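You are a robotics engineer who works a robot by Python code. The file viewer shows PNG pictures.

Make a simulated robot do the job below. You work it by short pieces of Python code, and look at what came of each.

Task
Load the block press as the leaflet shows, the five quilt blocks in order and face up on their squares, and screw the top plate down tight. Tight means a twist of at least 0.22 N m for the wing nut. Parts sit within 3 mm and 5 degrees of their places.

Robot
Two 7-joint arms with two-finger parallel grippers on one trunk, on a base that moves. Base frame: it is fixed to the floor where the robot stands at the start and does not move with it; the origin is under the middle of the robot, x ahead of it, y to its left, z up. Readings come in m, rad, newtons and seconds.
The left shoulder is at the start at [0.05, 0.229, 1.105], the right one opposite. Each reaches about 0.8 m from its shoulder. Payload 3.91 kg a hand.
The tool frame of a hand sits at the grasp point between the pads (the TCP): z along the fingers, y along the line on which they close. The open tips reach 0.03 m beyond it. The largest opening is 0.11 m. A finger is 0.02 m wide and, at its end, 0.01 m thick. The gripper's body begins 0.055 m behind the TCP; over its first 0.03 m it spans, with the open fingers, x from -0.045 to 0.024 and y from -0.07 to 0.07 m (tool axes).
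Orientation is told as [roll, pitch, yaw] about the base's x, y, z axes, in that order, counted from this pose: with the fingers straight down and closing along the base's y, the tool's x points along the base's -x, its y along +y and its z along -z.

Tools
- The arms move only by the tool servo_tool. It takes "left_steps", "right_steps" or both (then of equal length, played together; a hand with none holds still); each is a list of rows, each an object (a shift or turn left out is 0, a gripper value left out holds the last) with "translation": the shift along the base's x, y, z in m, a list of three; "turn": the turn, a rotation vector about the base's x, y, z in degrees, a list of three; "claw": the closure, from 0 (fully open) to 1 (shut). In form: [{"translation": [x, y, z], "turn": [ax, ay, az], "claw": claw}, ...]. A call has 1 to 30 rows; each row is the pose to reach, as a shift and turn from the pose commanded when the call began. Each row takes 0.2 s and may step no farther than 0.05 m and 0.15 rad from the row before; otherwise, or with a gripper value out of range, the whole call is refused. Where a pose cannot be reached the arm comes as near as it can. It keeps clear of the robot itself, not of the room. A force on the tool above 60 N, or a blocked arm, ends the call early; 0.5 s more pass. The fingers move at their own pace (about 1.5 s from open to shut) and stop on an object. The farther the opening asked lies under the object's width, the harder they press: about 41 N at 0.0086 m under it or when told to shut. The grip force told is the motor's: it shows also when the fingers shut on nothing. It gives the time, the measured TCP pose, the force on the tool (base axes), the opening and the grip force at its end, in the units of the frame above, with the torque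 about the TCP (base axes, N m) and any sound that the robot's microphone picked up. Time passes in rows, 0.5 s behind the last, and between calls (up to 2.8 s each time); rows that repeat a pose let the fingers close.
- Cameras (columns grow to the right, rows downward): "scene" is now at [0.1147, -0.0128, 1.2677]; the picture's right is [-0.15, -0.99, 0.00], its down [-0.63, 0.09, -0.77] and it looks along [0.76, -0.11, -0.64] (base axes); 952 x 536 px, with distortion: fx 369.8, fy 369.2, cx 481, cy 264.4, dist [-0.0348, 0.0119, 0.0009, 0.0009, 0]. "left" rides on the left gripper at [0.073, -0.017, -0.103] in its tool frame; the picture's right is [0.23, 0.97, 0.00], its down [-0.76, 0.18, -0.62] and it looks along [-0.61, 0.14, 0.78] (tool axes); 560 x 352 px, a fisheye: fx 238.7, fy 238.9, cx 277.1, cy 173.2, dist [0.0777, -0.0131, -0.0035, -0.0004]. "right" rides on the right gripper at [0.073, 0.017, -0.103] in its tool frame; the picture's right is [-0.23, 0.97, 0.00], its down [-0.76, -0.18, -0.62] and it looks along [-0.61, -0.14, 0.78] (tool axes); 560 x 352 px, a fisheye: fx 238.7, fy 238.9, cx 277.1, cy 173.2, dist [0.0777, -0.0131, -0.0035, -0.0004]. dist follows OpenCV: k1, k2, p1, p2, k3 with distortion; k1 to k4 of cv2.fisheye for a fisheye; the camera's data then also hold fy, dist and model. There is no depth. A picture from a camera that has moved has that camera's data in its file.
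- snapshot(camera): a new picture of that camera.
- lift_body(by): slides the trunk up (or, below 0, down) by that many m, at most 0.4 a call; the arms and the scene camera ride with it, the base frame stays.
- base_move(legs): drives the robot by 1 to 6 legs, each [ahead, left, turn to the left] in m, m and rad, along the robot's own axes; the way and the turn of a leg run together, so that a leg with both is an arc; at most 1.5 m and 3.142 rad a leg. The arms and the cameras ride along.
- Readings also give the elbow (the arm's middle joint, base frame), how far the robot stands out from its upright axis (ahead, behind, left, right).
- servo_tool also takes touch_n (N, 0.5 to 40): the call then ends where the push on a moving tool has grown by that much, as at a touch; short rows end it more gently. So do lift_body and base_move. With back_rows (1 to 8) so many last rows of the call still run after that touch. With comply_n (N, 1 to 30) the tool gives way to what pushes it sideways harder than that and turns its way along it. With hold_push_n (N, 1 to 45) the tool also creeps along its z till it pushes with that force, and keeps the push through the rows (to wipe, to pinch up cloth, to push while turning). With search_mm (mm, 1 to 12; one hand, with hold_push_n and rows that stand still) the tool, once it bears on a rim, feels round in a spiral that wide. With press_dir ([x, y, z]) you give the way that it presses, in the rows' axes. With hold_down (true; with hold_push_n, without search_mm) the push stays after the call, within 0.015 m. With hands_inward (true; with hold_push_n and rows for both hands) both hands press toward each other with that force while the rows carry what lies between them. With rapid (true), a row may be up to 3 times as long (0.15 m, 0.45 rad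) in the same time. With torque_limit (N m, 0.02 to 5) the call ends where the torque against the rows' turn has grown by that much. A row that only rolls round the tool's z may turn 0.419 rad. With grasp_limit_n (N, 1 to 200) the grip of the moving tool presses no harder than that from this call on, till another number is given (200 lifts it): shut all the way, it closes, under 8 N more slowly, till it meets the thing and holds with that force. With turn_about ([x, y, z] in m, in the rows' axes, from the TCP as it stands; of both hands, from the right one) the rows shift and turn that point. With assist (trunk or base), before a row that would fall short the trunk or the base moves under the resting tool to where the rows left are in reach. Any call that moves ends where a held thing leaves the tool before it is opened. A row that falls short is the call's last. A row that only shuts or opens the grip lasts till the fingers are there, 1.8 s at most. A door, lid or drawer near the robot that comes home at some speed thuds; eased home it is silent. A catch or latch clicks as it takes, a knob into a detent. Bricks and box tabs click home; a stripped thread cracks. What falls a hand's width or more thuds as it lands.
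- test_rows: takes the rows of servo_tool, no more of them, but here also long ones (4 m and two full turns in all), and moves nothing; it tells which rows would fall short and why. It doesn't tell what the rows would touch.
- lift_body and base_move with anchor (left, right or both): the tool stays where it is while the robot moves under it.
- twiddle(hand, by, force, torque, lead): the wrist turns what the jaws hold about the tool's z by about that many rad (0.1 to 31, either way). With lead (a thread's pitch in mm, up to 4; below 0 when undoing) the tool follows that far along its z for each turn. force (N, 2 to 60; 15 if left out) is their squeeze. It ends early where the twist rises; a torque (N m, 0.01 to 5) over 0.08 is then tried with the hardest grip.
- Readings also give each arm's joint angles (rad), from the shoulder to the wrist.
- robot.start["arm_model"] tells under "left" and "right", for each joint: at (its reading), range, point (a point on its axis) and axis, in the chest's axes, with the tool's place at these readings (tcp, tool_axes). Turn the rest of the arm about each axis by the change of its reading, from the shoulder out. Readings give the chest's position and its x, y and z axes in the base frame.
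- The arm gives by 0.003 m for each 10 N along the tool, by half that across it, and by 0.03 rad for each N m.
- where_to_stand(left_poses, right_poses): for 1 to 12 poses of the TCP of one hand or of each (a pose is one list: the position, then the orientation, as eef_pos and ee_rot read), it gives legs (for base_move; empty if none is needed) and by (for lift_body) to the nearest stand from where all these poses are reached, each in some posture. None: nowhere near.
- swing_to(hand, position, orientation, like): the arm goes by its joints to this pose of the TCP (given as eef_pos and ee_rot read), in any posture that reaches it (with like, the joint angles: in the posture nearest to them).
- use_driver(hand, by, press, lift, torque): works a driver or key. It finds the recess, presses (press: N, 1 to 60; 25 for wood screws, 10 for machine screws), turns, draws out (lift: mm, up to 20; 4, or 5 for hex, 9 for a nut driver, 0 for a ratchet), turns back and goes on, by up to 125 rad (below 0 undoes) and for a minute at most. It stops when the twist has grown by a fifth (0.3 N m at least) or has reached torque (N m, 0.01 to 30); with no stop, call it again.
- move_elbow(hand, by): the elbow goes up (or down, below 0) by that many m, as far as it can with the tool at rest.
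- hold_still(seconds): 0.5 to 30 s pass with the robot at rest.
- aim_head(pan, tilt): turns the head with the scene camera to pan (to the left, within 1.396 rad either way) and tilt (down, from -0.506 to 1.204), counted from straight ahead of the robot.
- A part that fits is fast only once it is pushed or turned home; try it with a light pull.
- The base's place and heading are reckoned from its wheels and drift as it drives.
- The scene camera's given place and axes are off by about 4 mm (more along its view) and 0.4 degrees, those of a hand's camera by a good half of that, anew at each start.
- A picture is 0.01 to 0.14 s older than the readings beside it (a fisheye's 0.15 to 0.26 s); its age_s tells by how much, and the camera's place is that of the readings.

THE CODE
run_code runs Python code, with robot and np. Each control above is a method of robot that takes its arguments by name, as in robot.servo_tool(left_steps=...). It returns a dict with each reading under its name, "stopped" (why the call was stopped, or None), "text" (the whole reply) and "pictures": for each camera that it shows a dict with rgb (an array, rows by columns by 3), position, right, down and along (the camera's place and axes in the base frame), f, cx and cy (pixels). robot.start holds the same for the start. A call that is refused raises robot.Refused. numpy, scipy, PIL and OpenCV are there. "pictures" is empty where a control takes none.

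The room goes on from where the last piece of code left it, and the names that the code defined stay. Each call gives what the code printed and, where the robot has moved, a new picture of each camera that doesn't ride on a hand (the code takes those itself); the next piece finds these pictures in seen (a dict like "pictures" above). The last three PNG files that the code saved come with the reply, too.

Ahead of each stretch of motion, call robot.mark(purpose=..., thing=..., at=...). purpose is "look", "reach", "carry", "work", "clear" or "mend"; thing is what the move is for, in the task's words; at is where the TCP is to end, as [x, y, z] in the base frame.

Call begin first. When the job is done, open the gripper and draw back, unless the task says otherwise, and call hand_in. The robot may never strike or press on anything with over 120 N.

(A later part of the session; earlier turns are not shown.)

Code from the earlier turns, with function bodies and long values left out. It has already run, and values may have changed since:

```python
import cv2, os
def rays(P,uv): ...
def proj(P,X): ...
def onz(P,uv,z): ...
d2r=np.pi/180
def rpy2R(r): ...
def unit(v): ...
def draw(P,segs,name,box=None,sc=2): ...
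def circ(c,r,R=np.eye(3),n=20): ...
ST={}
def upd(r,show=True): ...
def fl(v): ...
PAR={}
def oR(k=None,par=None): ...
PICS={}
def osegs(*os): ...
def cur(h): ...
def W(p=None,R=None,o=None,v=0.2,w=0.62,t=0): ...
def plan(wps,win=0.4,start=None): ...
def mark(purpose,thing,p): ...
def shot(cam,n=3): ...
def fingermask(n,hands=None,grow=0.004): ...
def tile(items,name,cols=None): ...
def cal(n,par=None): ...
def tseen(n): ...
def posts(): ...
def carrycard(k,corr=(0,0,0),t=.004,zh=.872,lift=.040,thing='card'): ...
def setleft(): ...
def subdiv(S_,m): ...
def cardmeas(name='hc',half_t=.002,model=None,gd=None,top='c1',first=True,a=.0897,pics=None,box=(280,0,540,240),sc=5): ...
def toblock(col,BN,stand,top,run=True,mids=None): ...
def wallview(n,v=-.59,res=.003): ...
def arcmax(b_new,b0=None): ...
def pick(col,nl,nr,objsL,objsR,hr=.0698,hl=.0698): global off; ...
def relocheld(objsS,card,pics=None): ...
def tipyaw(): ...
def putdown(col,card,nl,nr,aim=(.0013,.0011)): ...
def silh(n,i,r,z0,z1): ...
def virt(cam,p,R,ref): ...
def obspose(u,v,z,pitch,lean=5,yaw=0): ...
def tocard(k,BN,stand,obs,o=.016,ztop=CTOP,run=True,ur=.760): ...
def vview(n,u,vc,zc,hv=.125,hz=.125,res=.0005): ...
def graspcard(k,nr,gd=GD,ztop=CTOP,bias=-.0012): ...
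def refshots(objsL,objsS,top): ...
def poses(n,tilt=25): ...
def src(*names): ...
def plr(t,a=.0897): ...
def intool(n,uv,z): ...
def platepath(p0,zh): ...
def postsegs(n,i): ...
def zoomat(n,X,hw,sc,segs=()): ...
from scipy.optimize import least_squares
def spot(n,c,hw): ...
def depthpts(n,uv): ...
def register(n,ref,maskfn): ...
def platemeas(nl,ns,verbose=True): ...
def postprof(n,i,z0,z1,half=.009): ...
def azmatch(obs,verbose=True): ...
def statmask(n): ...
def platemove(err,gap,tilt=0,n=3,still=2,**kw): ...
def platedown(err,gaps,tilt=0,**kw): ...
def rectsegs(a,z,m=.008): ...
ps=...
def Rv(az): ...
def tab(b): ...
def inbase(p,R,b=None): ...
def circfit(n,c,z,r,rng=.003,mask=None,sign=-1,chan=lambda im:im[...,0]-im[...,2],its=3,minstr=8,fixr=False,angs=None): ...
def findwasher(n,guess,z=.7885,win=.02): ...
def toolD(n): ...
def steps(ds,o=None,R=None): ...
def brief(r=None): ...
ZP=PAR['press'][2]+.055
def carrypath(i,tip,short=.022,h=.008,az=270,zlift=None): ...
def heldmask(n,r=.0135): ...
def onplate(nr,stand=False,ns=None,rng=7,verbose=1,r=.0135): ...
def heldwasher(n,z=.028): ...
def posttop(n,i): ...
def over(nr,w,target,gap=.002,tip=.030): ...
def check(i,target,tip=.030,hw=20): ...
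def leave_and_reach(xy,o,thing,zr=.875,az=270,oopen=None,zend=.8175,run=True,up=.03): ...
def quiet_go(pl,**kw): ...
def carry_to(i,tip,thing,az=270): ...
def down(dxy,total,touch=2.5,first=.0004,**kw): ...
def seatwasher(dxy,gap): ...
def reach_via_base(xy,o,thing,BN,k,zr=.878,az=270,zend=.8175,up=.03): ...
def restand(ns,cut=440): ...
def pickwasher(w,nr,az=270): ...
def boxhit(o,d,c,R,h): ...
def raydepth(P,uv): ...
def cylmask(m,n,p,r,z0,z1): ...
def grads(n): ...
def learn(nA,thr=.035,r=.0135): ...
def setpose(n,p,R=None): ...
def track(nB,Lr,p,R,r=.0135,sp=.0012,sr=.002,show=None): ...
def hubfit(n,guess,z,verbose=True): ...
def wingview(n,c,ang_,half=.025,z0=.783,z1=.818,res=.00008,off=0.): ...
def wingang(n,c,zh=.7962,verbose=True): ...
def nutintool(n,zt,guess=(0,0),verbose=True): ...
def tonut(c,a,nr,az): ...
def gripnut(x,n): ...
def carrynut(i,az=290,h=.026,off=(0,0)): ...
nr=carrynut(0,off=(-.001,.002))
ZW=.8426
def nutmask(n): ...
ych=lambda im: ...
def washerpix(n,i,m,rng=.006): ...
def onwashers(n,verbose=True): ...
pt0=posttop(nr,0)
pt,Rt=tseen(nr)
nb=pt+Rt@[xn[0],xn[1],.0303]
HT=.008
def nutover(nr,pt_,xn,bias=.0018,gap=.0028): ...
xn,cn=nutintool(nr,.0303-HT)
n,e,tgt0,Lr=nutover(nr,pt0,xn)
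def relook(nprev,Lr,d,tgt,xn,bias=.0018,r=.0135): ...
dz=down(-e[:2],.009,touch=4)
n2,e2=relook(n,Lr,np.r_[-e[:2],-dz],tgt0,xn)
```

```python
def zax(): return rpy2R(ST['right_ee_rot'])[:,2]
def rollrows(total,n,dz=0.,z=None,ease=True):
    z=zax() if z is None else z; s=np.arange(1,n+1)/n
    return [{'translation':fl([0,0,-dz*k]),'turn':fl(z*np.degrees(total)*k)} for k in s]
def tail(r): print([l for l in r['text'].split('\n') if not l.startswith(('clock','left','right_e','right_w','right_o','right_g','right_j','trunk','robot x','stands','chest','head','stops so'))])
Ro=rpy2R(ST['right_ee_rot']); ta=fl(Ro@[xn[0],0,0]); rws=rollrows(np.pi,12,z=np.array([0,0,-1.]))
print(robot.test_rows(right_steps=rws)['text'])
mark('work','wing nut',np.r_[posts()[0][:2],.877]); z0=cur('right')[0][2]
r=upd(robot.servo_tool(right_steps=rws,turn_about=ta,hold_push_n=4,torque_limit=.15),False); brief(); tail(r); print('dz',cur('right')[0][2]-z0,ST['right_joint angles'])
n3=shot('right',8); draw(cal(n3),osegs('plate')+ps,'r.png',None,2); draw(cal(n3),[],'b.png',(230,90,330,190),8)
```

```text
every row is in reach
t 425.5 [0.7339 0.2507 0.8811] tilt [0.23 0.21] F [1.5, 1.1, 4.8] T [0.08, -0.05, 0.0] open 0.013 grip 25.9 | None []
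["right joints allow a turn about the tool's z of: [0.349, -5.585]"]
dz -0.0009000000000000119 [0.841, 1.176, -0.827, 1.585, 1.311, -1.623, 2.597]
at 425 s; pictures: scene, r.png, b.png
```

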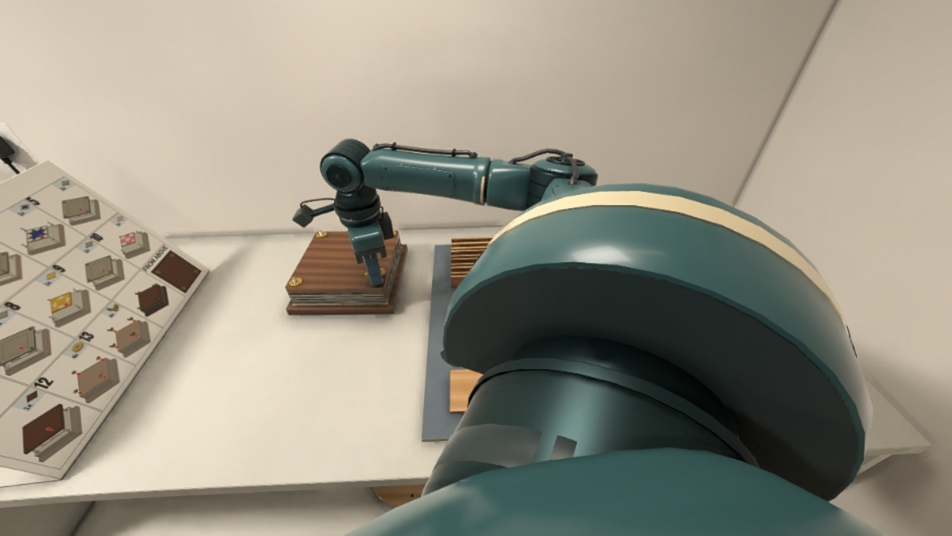

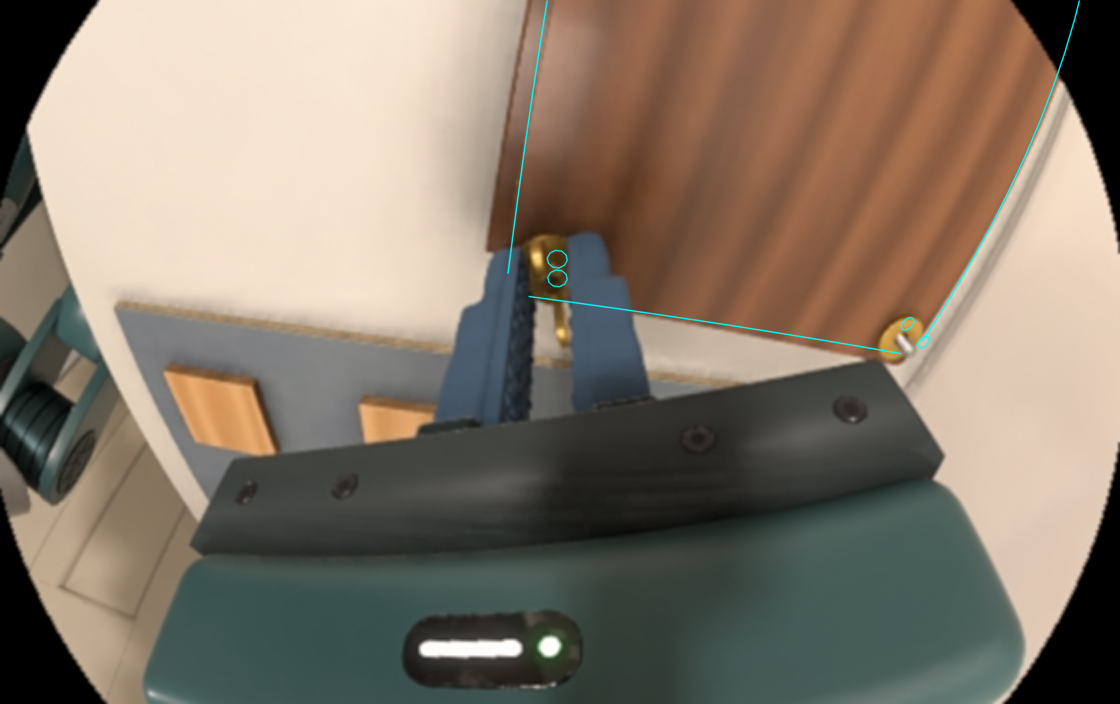

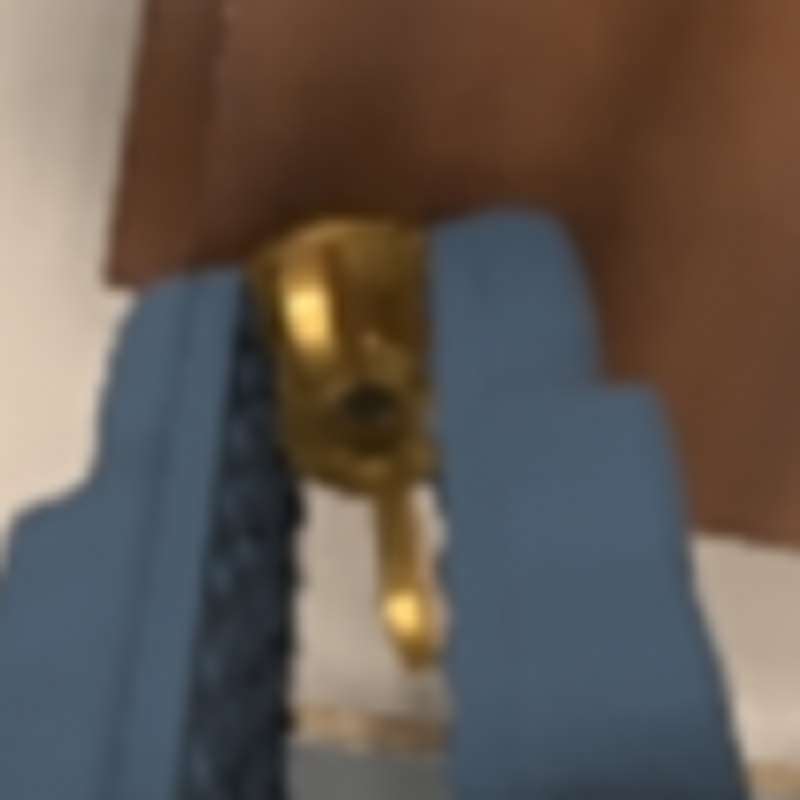

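```python
r=upd(robot.servo_tool(right_steps=[{'translation':[0,0,.0015]},{'translation':[0,0,.0028]},{'translation':[0,0,.0028]},{'translation':[0,0,.0028]}]),False); brief()
```

```text
t 426.4 [0.7339 0.2508 0.8811] tilt [0.11 0.04] F [1.0, 1.7, 0.1] T [0.13, -0.05, 0.0] open 0.013 grip 25.6 | None ['right_mean force: [0.89, 2.35, 0.19]']
at 426 s; pictures: scene
```

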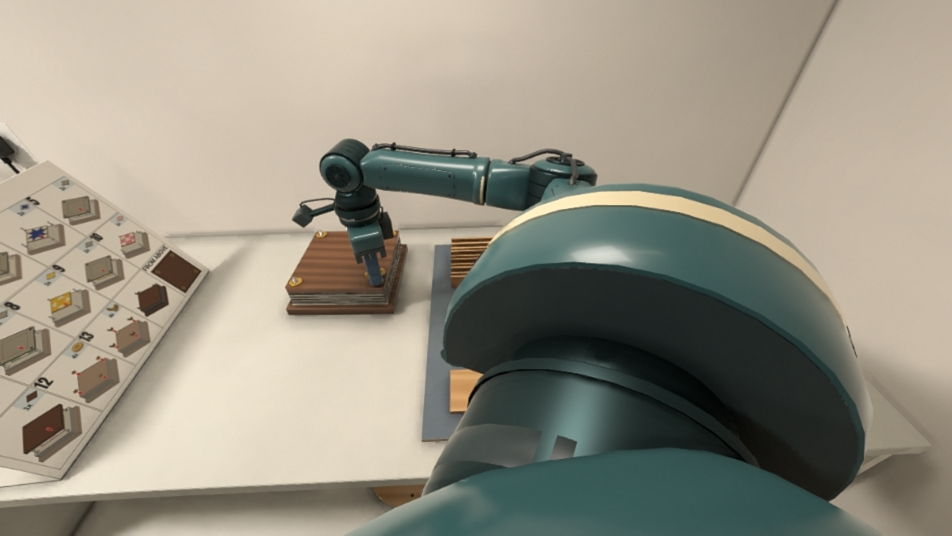

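```python
r=upd(robot.servo_tool(right_steps=[{'translation':[0,0,.0016]}]*3),False); brief()
```

```text
t 427.1 [0.7339 0.2508 0.8811] tilt [0.11 0.04] F [1.4, 2.9, -2.0] T [0.1, -0.05, 0.0] open 0.013 grip 25.8 | None ['right_mean force: [1.13, 1.99, -1.82]']
at 427 s; pictures: scene
```

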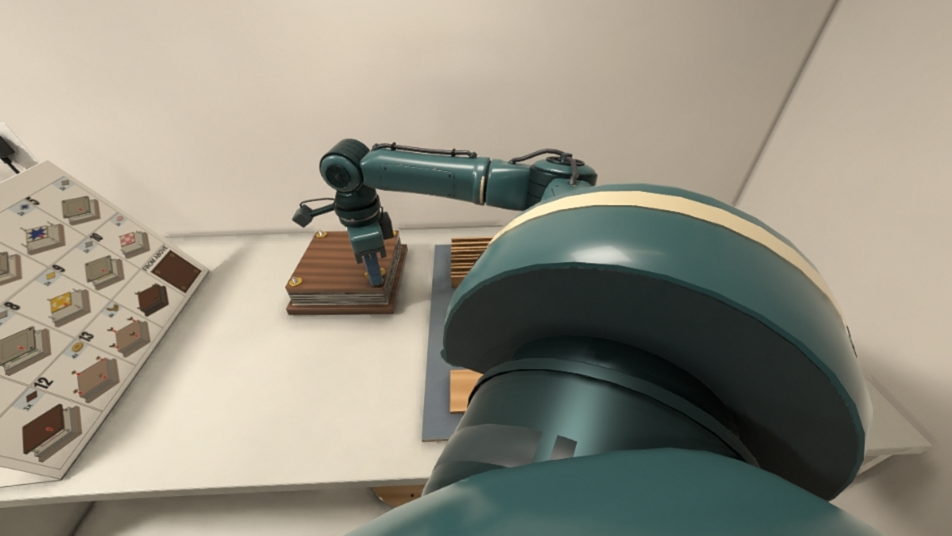

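```python
ZD=np.array([0,0,-1.])
def claw(o): return float(np.clip(1-o/.11,0,1))
def back(total,d=(0,0,0),o=.041,still=1):
    n=int(np.ceil(abs(total)/.41)); d=oR().T@np.array(d,float)
    rws=[{'claw':claw(o)}]+[{'translation':fl(d*min(1,2*k/n)),'turn':fl(-ZD*np.degrees(total)*k/n)} for k in range(1,n+1)]; rws+=[rws[-1]]*still
    return upd(robot.servo_tool(right_steps=rws),False)
r=back(np.pi,(.0007,-.0003,.0008),still=2); brief(); tail(r)
n4=shot('right',8); fingermask(n4,grow=.002); PICS[n4]['hmask']=PICS[n4]['mask'].copy(); cylmask(PICS[n4]['hmask'],n4,posts()[0],.018,.845,.87)
pt,Rt=tseen(n2); track(n4,Lr,pt+[.0,.001,.0015],Rt)
def nutheight(n,axis,z0,show=True):
    """hub top height from where the ray through its hole meets the post's axis"""
    ch=lambda im:im[...,1]+im[...,0]-im[...,2]; P=cal(n); o=circfit(n,axis,z0,.0068,.0025,chan=ch); o=circfit(n,o[0],z0,.0068,.0015,chan=ch)
    d=rays(P,proj(P,np.r_[o[0],z0]))[0]; t=((axis[:2]-P['position'][:2])@d[:2])/(d[:2]@d[:2]); X=P['position']+t*d
    print('hub r %.2f n %d rms %.2f'%(o[1]*1000,o[2],o[3]),'top z %.4f'%X[2],'side miss',((X[:2]-axis[:2])*1000).round(2)); return X
pt,Rt=tseen(n4); print('TCP - post axis',((pt[:2]-tgt0[:2])*1000).round(2),'z',pt[2])
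X=nutheight(n4,tgt0[:2],.858)
tile([zoomat(n4,X,36,10,circ(X,.0068)+circ(np.r_[tgt0[:2],ZW],.011)),zoomat(n4,X,36,10)],'b.png')
```

```text
t 429.9 [0.7357 0.2476 0.8829] tilt [-0.46  0.26] F [0.7, 0.8, -0.1] T [0.02, -0.01, 0.0] open 0.041 grip 0.0 | None ['right_mean force: [0.06, 0.37, -0.46]']
['right_mean force: [0.06, 0.37, -0.46]', "right joints allow a turn about the tool's z of: [3.491, -2.443]"]
 track 1595 of 2388 med 0.22 vs commanded (mm) [-0.18 -0.62  0.33] rot [ 0.9  2.4 -7.4]
TCP - post axis [ 0.13 -0.2 ] z 0.8824502808922245
hub r 6.87 n 48 rms 0.06 top z 0.8585 side miss [-0.08 -0.01]
at 430 s; pictures: scene, b.png
```

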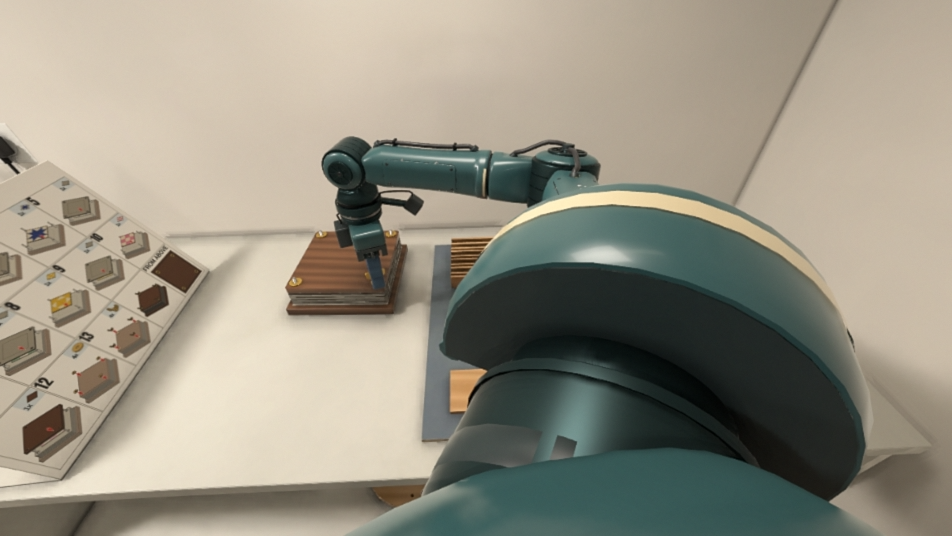

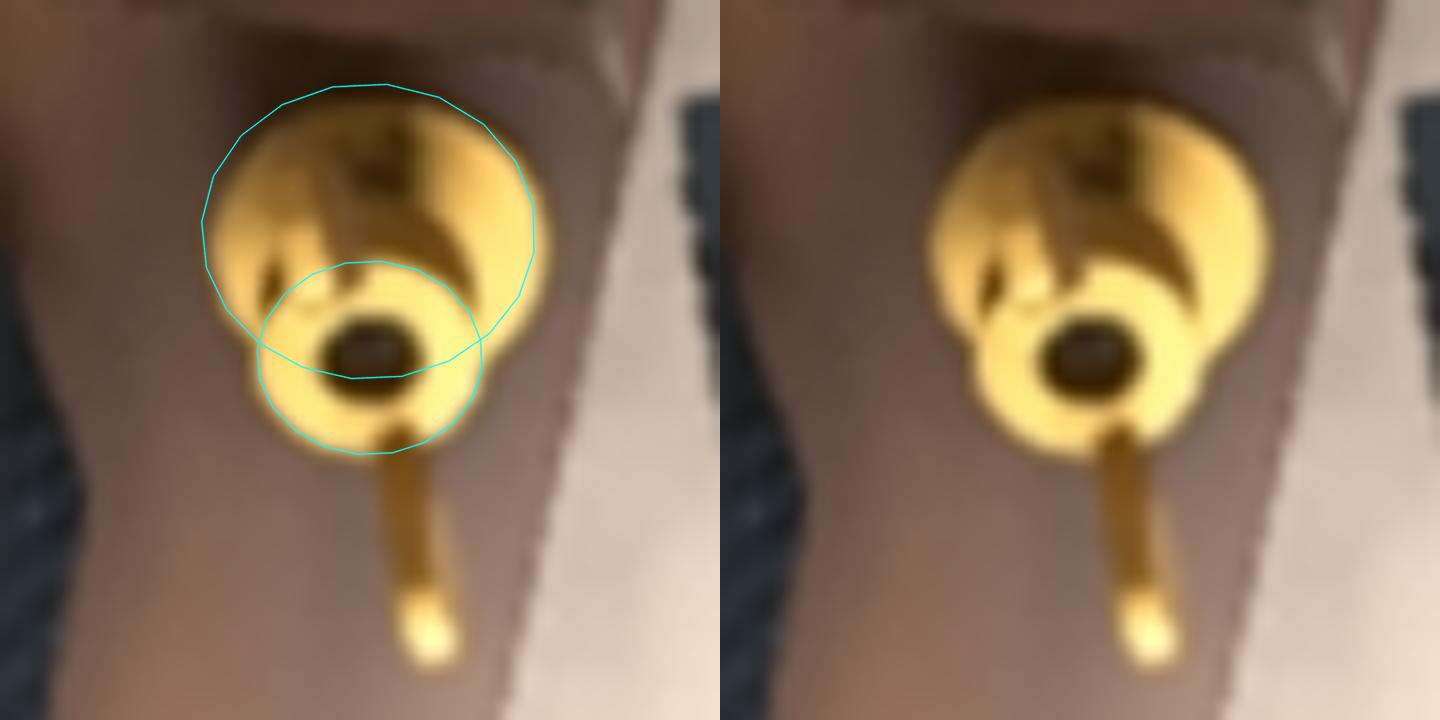

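```python
def fwd(total=np.pi,lead=.001,o=.0097,limit=.10,step=.40,close=True,**kw):
    n=int(np.ceil(total/step)); rws=([{'claw':claw(o)}] if close else [])+[{'translation':fl([0,0,-lead*total/2/np.pi*k/n]),'turn':fl(ZD*np.degrees(total)*k/n)} for k in range(1,n+1)]
    return upd(robot.servo_tool(right_steps=rws,torque_limit=limit,**kw),False)
def lookn(Lr,nprev,axis,z0,d=(0,0,0),i=0,show=True):
    n=shot('right',8); fingermask(n,grow=.002); PICS[n]['hmask']=PICS[n]['mask'].copy(); cylmask(PICS[n]['hmask'],n,posts()[i],.018,.845,.87)
    pt,Rt=tseen(nprev); track(n,Lr,pt+np.array(d),Rt,sr=.004); pt,Rt=tseen(n); X=nutheight(n,axis,z0); print('TCP - axis',((pt[:2]-axis)*1000).round(2),'tips below hub top %.1f'%((X[2]-pt[2]+.03)*1000),'wing vs tool %.1f'%((wingang(n,X,X[2],verbose=False)-np.arctan2(Rt[1,0],Rt[0,0]))/d2r%180))
    if show: tile([zoomat(n,X,36,10,circ(X,.0068)),zoomat(n,X,36,10)],'b.png')
    return n,X
r=fwd(grasp_limit_n=200); brief(); tail(r)
if not r['stopped']:
    r=back(np.pi,still=2); brief()
    n5,X=lookn(Lr,n4,tgt0[:2],.858,(0,0,-.0005))
```

```text
t 432.6 [0.7343 0.2504 0.8838] tilt [0.07 0.15] F [1.1, 2.5, 0.5] T [0.06, -0.01, 0.05] open 0.0124 grip 13.3 | None []
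["right joints allow a turn about the tool's z of: [0.349, -5.585]"]
t 435.4 [0.7354 0.2504 0.8832] tilt [-0.28  0.27] F [0.4, -0.4, 0.3] T [0.02, 0.01, 0.0] open 0.0414 grip 0.1 | None ['right_mean force: [0.07, -0.22, 0.0]']
 track 1635 of 2388 med 0.20 vs commanded (mm) [-0.39 -0.04  1.17] rot [ 1.8  2.4 -4.8]
hub r 6.90 n 48 rms 0.11 top z 0.8583 side miss [0.02 0.  ]
TCP - axis [-0.26 -0.25] tips below hub top 5.2 wing vs tool 21.6
at 435 s; pictures: scene, b.png
```

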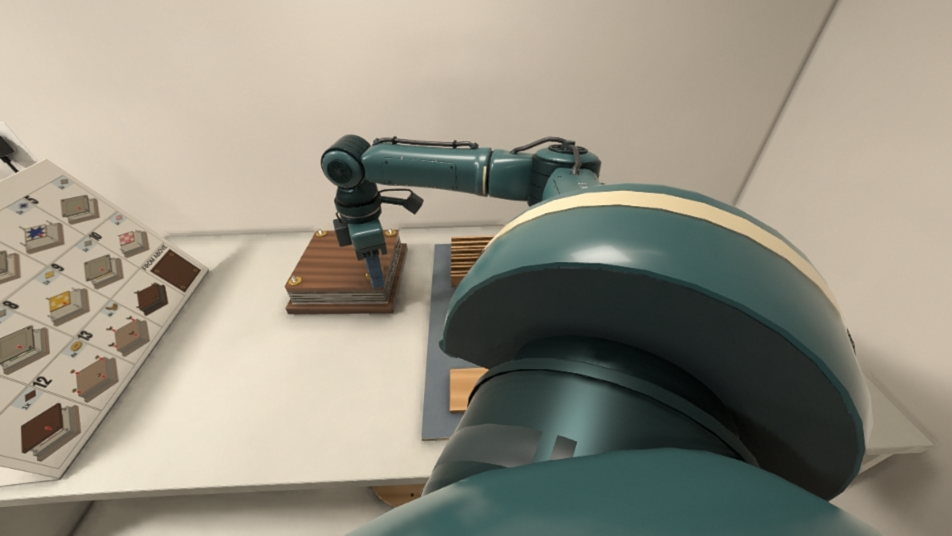

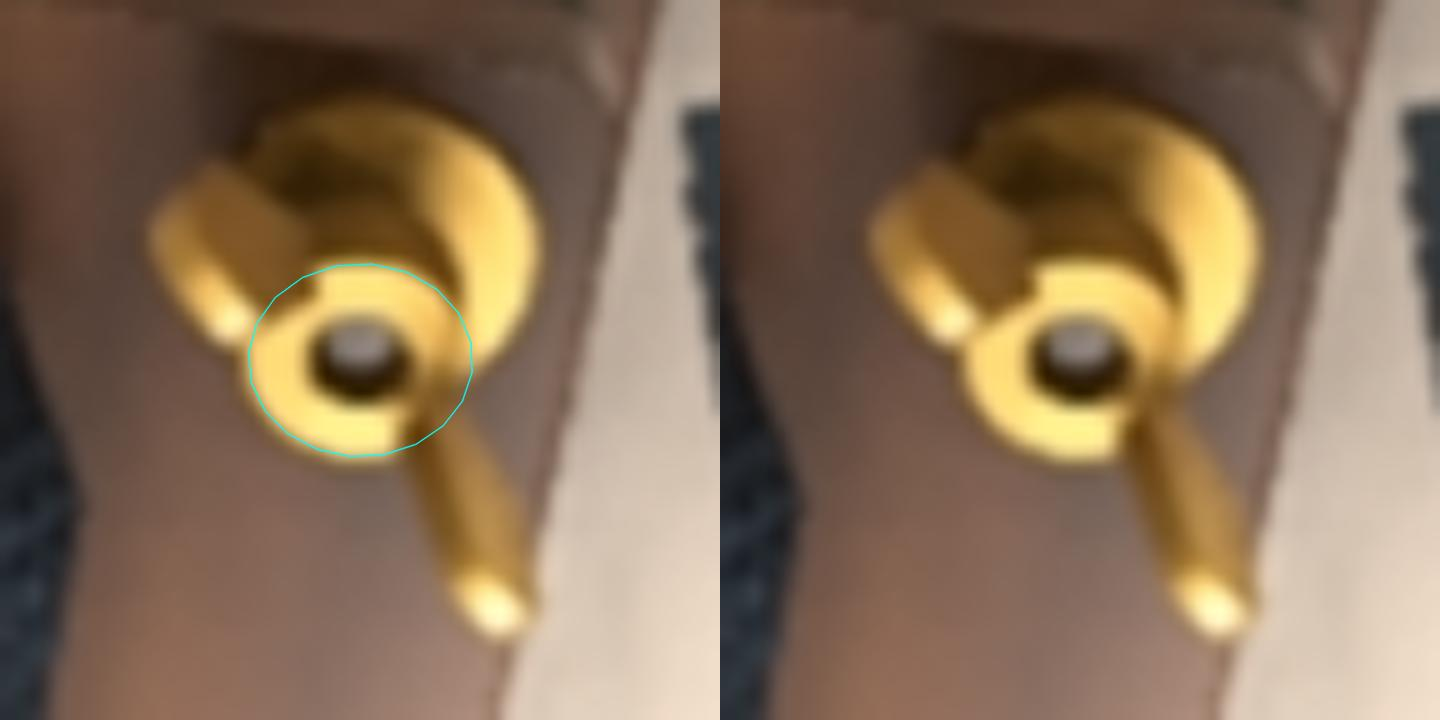

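```python
def stroke(lead=.001,o=.009,limit=.12,d=(0,0,0),total=np.pi,n=8,oo=.040):
    dz=lead*total/2/np.pi; d=oR().T@np.array(d,float); T_=lambda k:fl(ZD*np.degrees(total)*k/n)
    rws=[{'claw':claw(o)}]+[{'translation':fl([0,0,-dz*k/n]),'turn':T_(k)} for k in range(1,n+1)]; rws+=[dict(rws[-1]),dict(rws[-1],claw=claw(oo))]
    rws+=[{'translation':fl(np.array([0,0,-dz])+d*min(1,2*(n-k)/n)),'turn':T_(k)} for k in range(n-1,-1,-1)]; rws+=[dict(rws[-1])]
    return upd(robot.servo_tool(right_steps=rws,torque_limit=limit),False)
npv=n5; HZ=[.8585,.8583]
for k in range(3):
    r=stroke(d=(.0001,.0002,-.0004) if k==0 else (0,0,0)); brief()
    if r['stopped']: tail(r); break
    npv,X=lookn(Lr,npv,tgt0[:2],HZ[-1]-.0005,(0,0,-.0005)); HZ.append(round(X[2],4))
print(HZ)
```

```text
t 440.5 [0.7355 0.2495 0.8818] tilt [-0.22  0.1 ] F [-0.6, 0.0, -0.1] T [-0.02, 0.0, 0.01] open 0.0404 grip 0.0 | None []
 track 639 of 2388 med 0.51 vs commanded (mm) [ 0.64 -0.27  0.48] rot [  5.3   1.1 -10.8]
hub r 6.96 n 47 rms 0.18 top z 0.8573 side miss [-0.12 -0.01]
TCP - axis [ 0.38 -0.52] tips below hub top 4.2 wing vs tool 26.5
t 445.8 [0.7355 0.2491 0.8814] tilt [-0.48  0.32] F [0.9, -0.8, 0.0] T [0.01, 0.02, -0.02] open 0.0404 grip 0.1 | None []
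 track 1649 of 2388 med 0.23 vs commanded (mm) [-0.74  1.23 -1.44] rot [-5.3  0.2 20.1]
hub r 6.90 n 47 rms 0.18 top z 0.8574 side miss [0.04 0.  ]
TCP - axis [-0.35  0.71] tips below hub top 6.3 wing vs tool 21.3
t 450.9 [0.735  0.2494 0.8813] tilt [-0.32  0.37] F [-0.6, 0.2, -0.7] T [-0.01, 0.04, 0.0] open 0.0404 grip 0.0 | None []
 track 316 of 2388 med 0.58 vs commanded (mm) [-0.55  0.08  1.91] rot [ 1.5  0.3 -2.1]
hub r 6.94 n 48 rms 0.14 top z 0.8586 side miss [-0.89 -0.1 ]
TCP - axis [-0.9   0.79] tips below hub top 6.0 wing vs tool 31.1
[0.8585, 0.8583, np.float64(0.8573), np.float64(0.8574), np.float64(0.8586)]
at 451 s; pictures: scene, b.png
```

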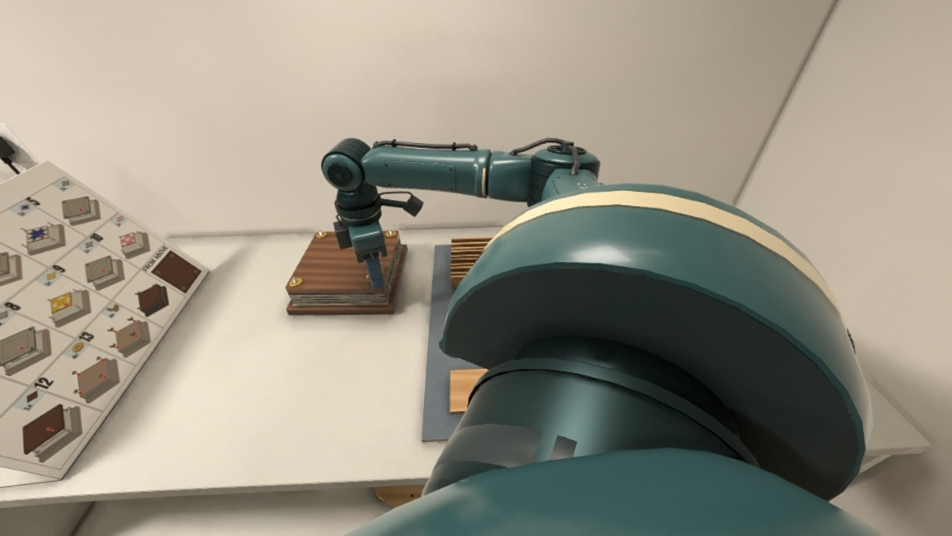

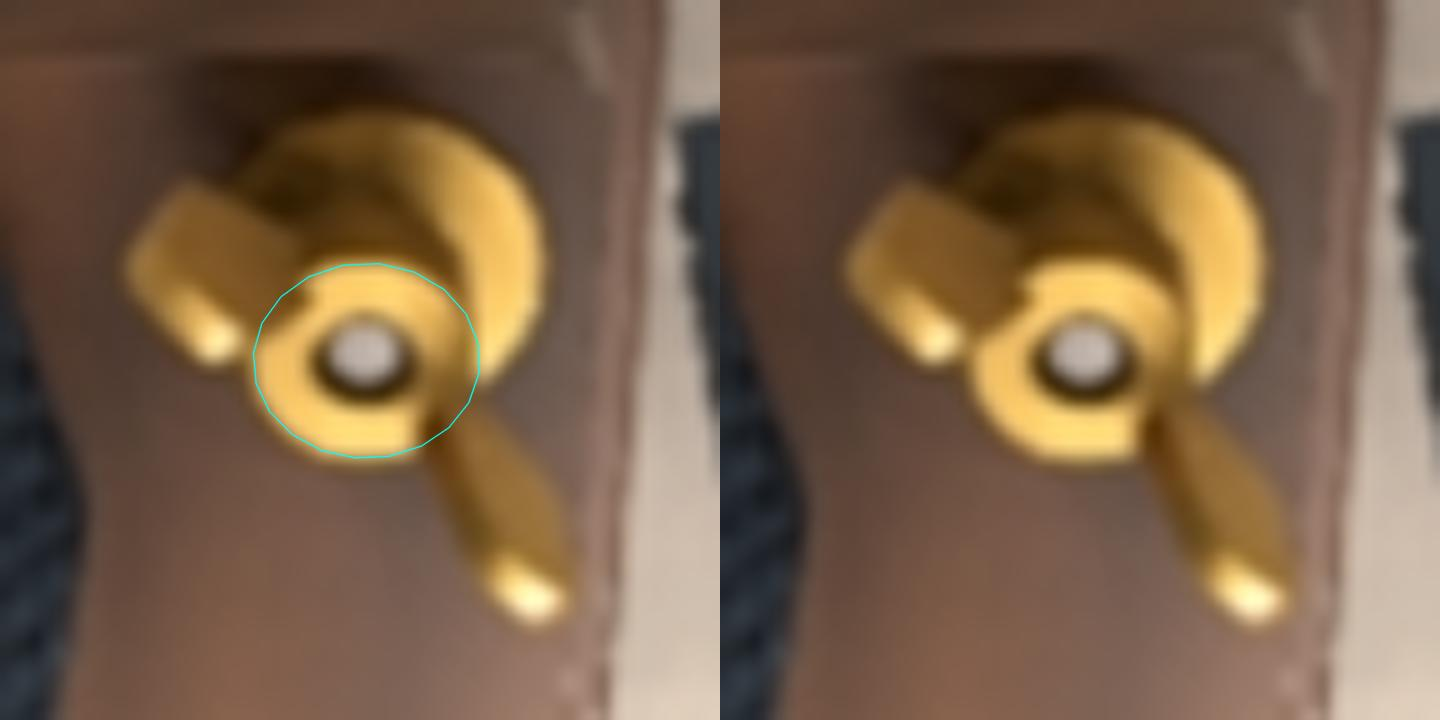

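```python
def nutgap(n,i=0,show=False,zw=.8446,verbose=True,g=None):
    """height of the hub top over the washer top, from one picture"""
    P=cal(n); pt,Rt=tseen(n); ch=lambda im:im[...,1]+im[...,0]-im[...,2]; z0=pt[2]-.0245 if g is None else g
    c=hubfit(n,pt[:2],z0,verbose=False); h=circfit(n,c,z0,.003,.0015,sign=1,chan=ch); o=circfit(n,h[0],z0,.0069,.0012,chan=ch,fixr=True); c=.5*(h[0]+o[0])
    a=wingang(n,c,z0,verbose=False); m=np.zeros(P['rgb'].shape[:2],np.uint8); cylmask(m,n,c,.0082,z0-.008,z0); dv=np.array([np.cos(a),np.sin(a),0]); nv=np.array([-dv[1],dv[0],0])
    for s in (1,-1): cv2.fillConvexPoly(m,cv2.convexHull(proj(P,np.array([np.r_[c,z0]+s*r*dv+t*nv+[0,0,z] for r,z in ((.005,-.005),(.0165,-.001),(.018,.008),(.015,.0125),(.009,.0125),(.005,0)) for t in (-.0028,.0028)])).astype(np.int32)),1)
    m|=fingermask(n,grow=.001); w=circfit(n,c,zw,.011,.004,mask=m,chan=ych,minstr=8,fixr=True,its=4,angs=np.linspace(0,2*np.pi,96,endpoint=False))
    d=rays(P,proj(P,np.r_[c,z0]))[0]; t=((w[0]-P['position'][:2])@d[:2])/(d[:2]@d[:2]); X=P['position']+t*d; x=Rt.T@(X-pt)
    rel_=((a-np.arctan2(Rt[1,0],Rt[0,0]))/d2r+90)%180-90
    if verbose: print('hub top over washer %.2f mm (washer pts %d rms %.2f, side %.2f); nut in tool'%((X[2]-zw)*1000,w[2],w[3],np.cross(unit(d[:2]),X[:2]-w[0])*1000),(x*1000).round(2),'wing vs tool %.1f'%rel_)
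    if show: tile([zoomat(n,X,36,10,circ(X,.0069)+circ(np.r_[w[0],zw],.011)),zoomat(n,X,36,10)],'b.png')
    return X[2]-zw,x,rel_
for n in (n4,n5): nutgap(n)
n6=shot('right',8); g=nutgap(n6,show=True)
```

```text
hub top over washer 13.75 mm (washer pts 53 rms 0.09, side -0.57); nut in tool [-0.2   0.05 24.1 ] wing vs tool 0.2
hub top over washer 13.63 mm (washer pts 46 rms 0.08, side -0.46); nut in tool [ 0.08 -0.5  24.89] wing vs tool 21.5
hub top over washer 11.96 mm (washer pts 48 rms 0.06, side -0.33); nut in tool [ 1.2   0.09 23.97] wing vs tool 31.2
at 451 s; pictures: b.png
```

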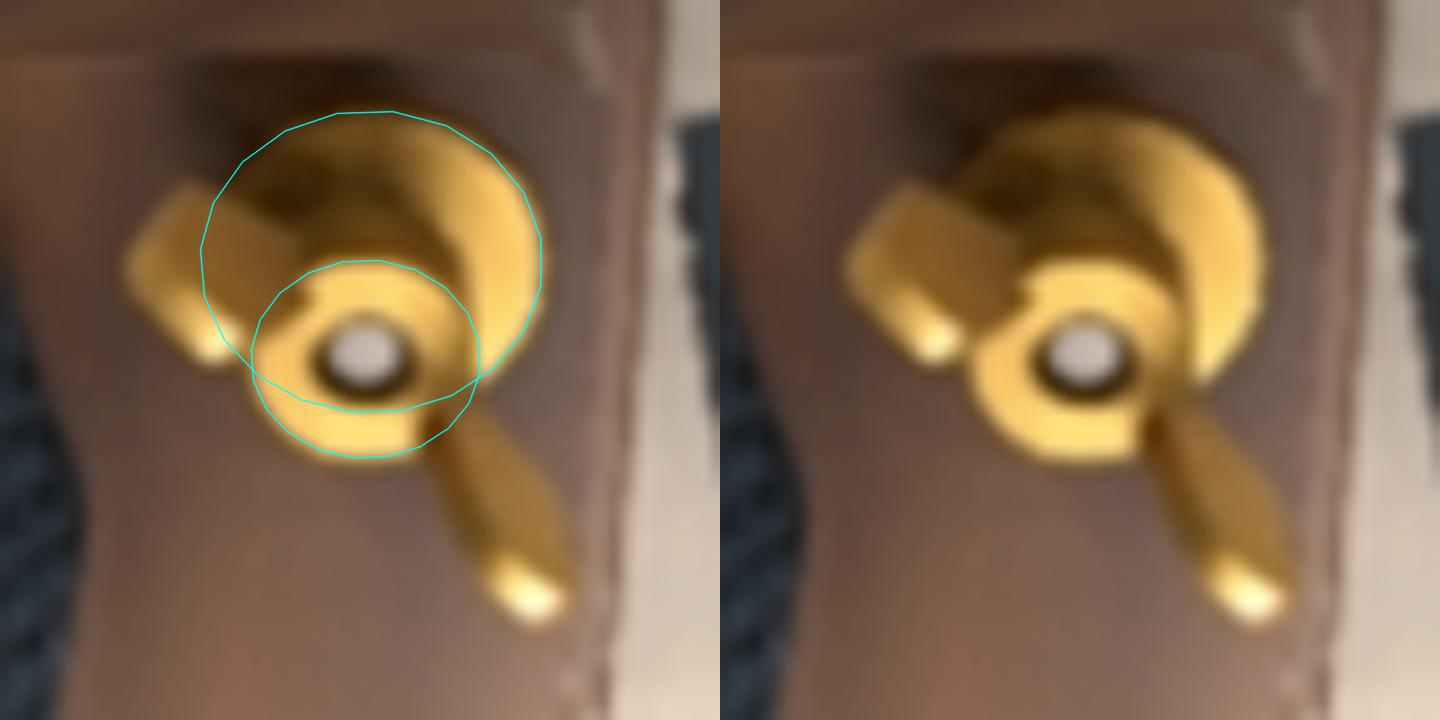

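```python
def stroke(lead=.001,o=.009,limit=.12,d=(0,0,0),total=np.pi,n=8,nb=8,oo=.040,still=0):
    dz=lead*total/2/np.pi; d=oR().T@np.array(d,float); T_=lambda s:fl(ZD*np.degrees(total)*s)
    rws=[{'claw':claw(o)}]+[{'translation':fl([0,0,-dz*k/n]),'turn':T_(k/n)} for k in range(1,n+1)]; rws+=[dict(rws[-1]),dict(rws[-1],claw=claw(oo))]
    rws+=[{'translation':fl(np.array([0,0,-dz])+d*min(1,2*(nb-k)/nb)),'turn':T_(k/nb)} for k in range(nb-1,-1,-1)]; rws+=[dict(rws[-1])]*still
    return upd(robot.servo_tool(right_steps=rws,torque_limit=limit),False)
for k in range(4):
    r=stroke(d=(.0002,-.0004,0) if k==0 else (0,0,0),still=2 if k==3 else 0); brief()
    if r['stopped']: tail(r); break
else:
    n7=shot('right',8); g=nutgap(n7,show=True)
```

```text
t 456.2 [0.7355 0.2488 0.8809] tilt [-0.44  0.03] F [-0.6, 0.1, -0.3] T [0.03, -0.02, 0.01] open 0.0405 grip 0.1 | None []
t 461.3 [0.7351 0.2492 0.8798] tilt [-0.26  0.21] F [-0.1, -1.0, -0.1] T [0.0, 0.02, 0.03] open 0.0405 grip 0.0 | None []
t 466.4 [0.7357 0.2492 0.8801] tilt [-0.39  0.23] F [-0.4, 0.2, 0.4] T [-0.02, -0.03, -0.03] open 0.0404 grip 0.0 | None []
t 471.6 [0.7349 0.2486 0.878 ] tilt [-0.26  0.21] F [0.4, -0.4, 0.7] T [0.0, -0.01, 0.01] open 0.0406 grip 0.1 | None ['right_mean force: [-0.03, 0.13, 0.1]']
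hub top over washer 10.02 mm (washer pts 44 rms 0.05, side -0.33); nut in tool [ 1.05 -0.63 22.65] wing vs tool 22.8
at 472 s; pictures: scene, b.png
```

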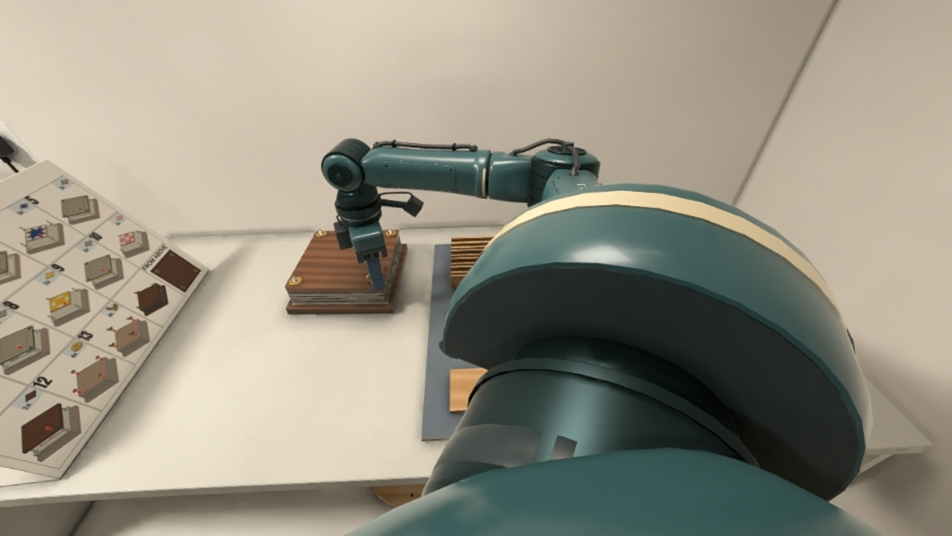

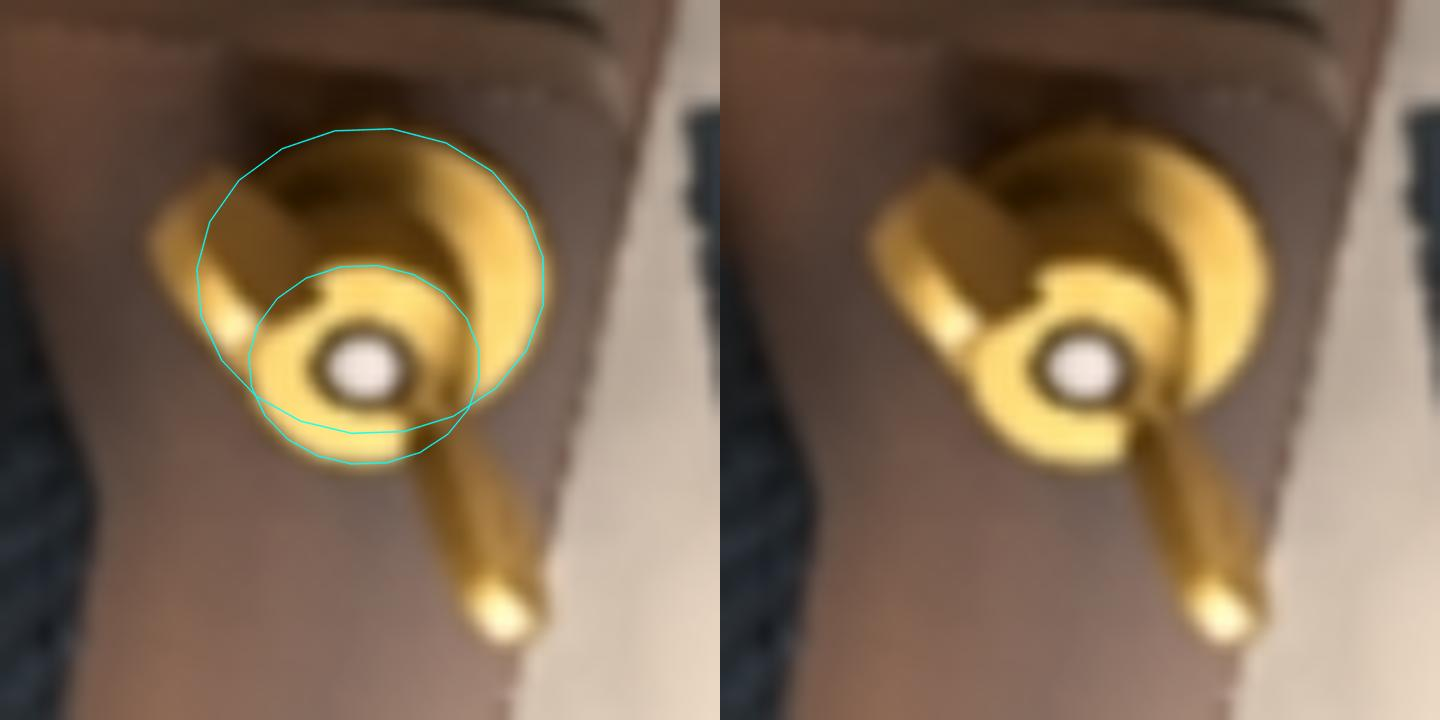

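```python
def j7(): return ST['right_joint angles'][6]
def toolaz(): R=cur('right')[1]; return np.arctan2(R[1,0],R[0,0])/d2r%360
for k in range(2):
    a0=toolaz(); r=fwd(lead=0,o=.0100,limit=.10,step=.165); brief(); print('turned %.0f'%((a0-toolaz())%360))
    if r['stopped']: tail(r); break
    r=back(np.pi,(0.0002,-.0002,0) if k==0 else (0,0,0),still=2 if k==1 else 0); brief()
else:
    n7=shot('right',8); g=nutgap(n7,show=True)
```

```text
t 479.0 [0.7356 0.2484 0.879 ] tilt [0.02 0.16] F [0.7, -0.8, 1.1] T [0.02, 0.02, -0.04] open 0.0127 grip 13.4 | stopped in row 20 (right hand): the torque grew by the amount asked; the commanded pose is now the measured one []
turned 163
["right joints allow a turn about the tool's z of: [0.698, -5.236]", 'stopped in row 20 (right hand): the torque grew by the amount asked; the commanded pose is now the measured one']
at 479 s; pictures: scene
```

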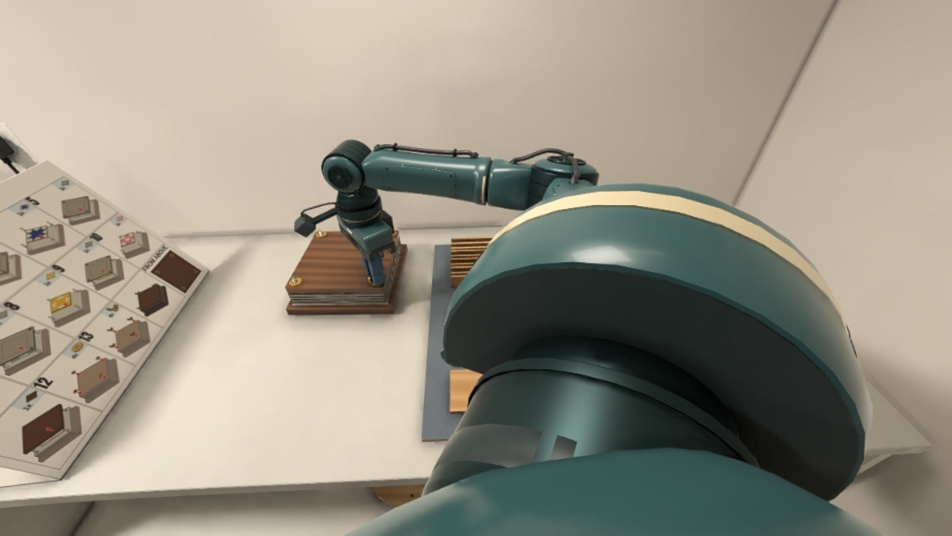

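```python
n8=shot('right',6)
a0=toolaz(); r=fwd(total=.6,lead=0,o=0.,limit=.28,step=.04); brief(); tail(r); print('turned %.1f'%((a0-toolaz()+90)%360-90))
n9=shot('right',6); ns=shot('scene',4)
tile([(cal(n8),[],(230,90,330,190),6),(cal(n9),[],(230,90,330,190),6)],'b.png')
draw(cal(ns),osegs('plate'),'a.png',(270,190,430,330),6)
```

```text
t 483.5 [0.7354 0.2484 0.8789] tilt [0.11 0.06] F [0.3, 1.4, 0.4] T [-0.02, -0.04, 0.13] open 0.0116 grip 37.7 | None []
["right joints allow a turn about the tool's z of: [0.349, -5.934]"]
turned 33.9
at 484 s; pictures: scene, b.png, a.png
```

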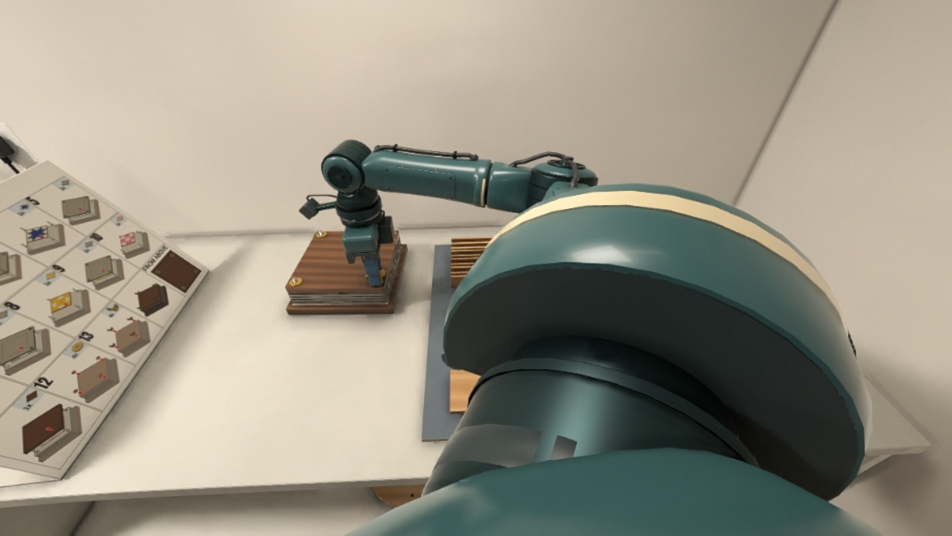

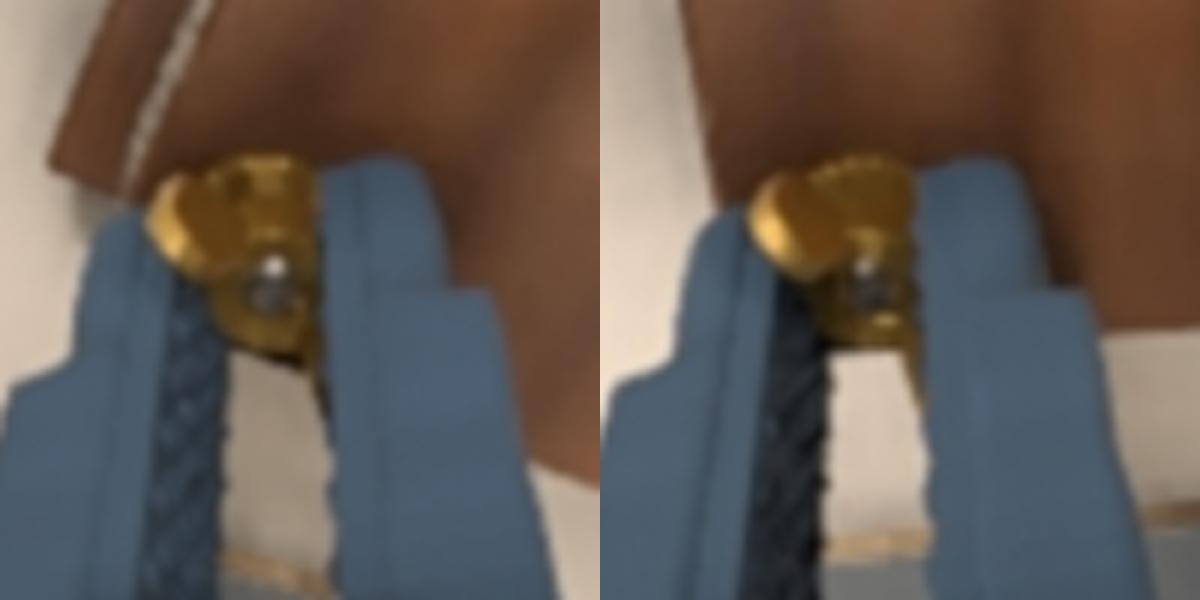

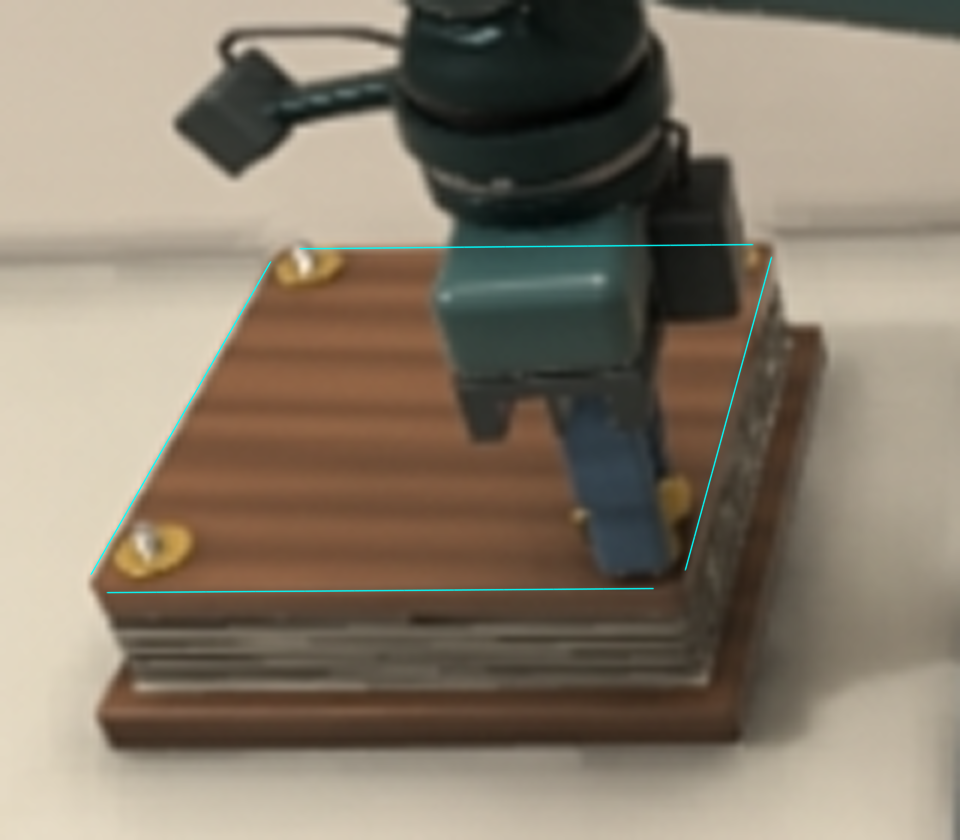

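```python
r=back(np.pi,still=2); brief()
n10=shot('right',8); g=nutgap(n10,show=True); a0=toolaz(); print('tool az',a0)
r=fwd(total=1.6,lead=0,o=0.,limit=.30,step=.07); brief(); tail(r); print('turned %.1f'%((a0-toolaz()+90)%360-90))
n11=shot('right',6); ns=shot('scene',4)
draw(cal(n11),[],'r.png',(230,90,330,190),6); draw(cal(ns),osegs('plate'),'a.png',(270,190,430,330),6)
```

```text
t 486.3 [0.7356 0.2486 0.8788] tilt [-0.29  0.1 ] F [-0.4, 0.7, 0.2] T [0.01, -0.01, 0.02] open 0.0408 grip 0.0 | None ['right_mean force: [0.11, 0.13, -0.47]']
hub top over washer 10.12 mm (washer pts 43 rms 0.07, side -0.19); nut in tool [ 0.88  0.01 23.07] wing vs tool 20.9
tool az 272.81281448359283
t 492.1 [0.7356 0.2487 0.8789] tilt [-0.05  0.23] F [0.8, 0.0, 0.3] T [0.05, 0.05, -0.12] open 0.0121 grip 40.7 | stopped in row 20 (right hand): the torque grew by the amount asked; the commanded pose is now the measured one []
["right joints allow a turn about the tool's z of: [2.094, -3.84]", 'stopped in row 20 (right hand): the torque grew by the amount asked; the commanded pose is now the measured one']
turned 66.2
at 492 s; pictures: scene, b.png, r.png, a.png
```

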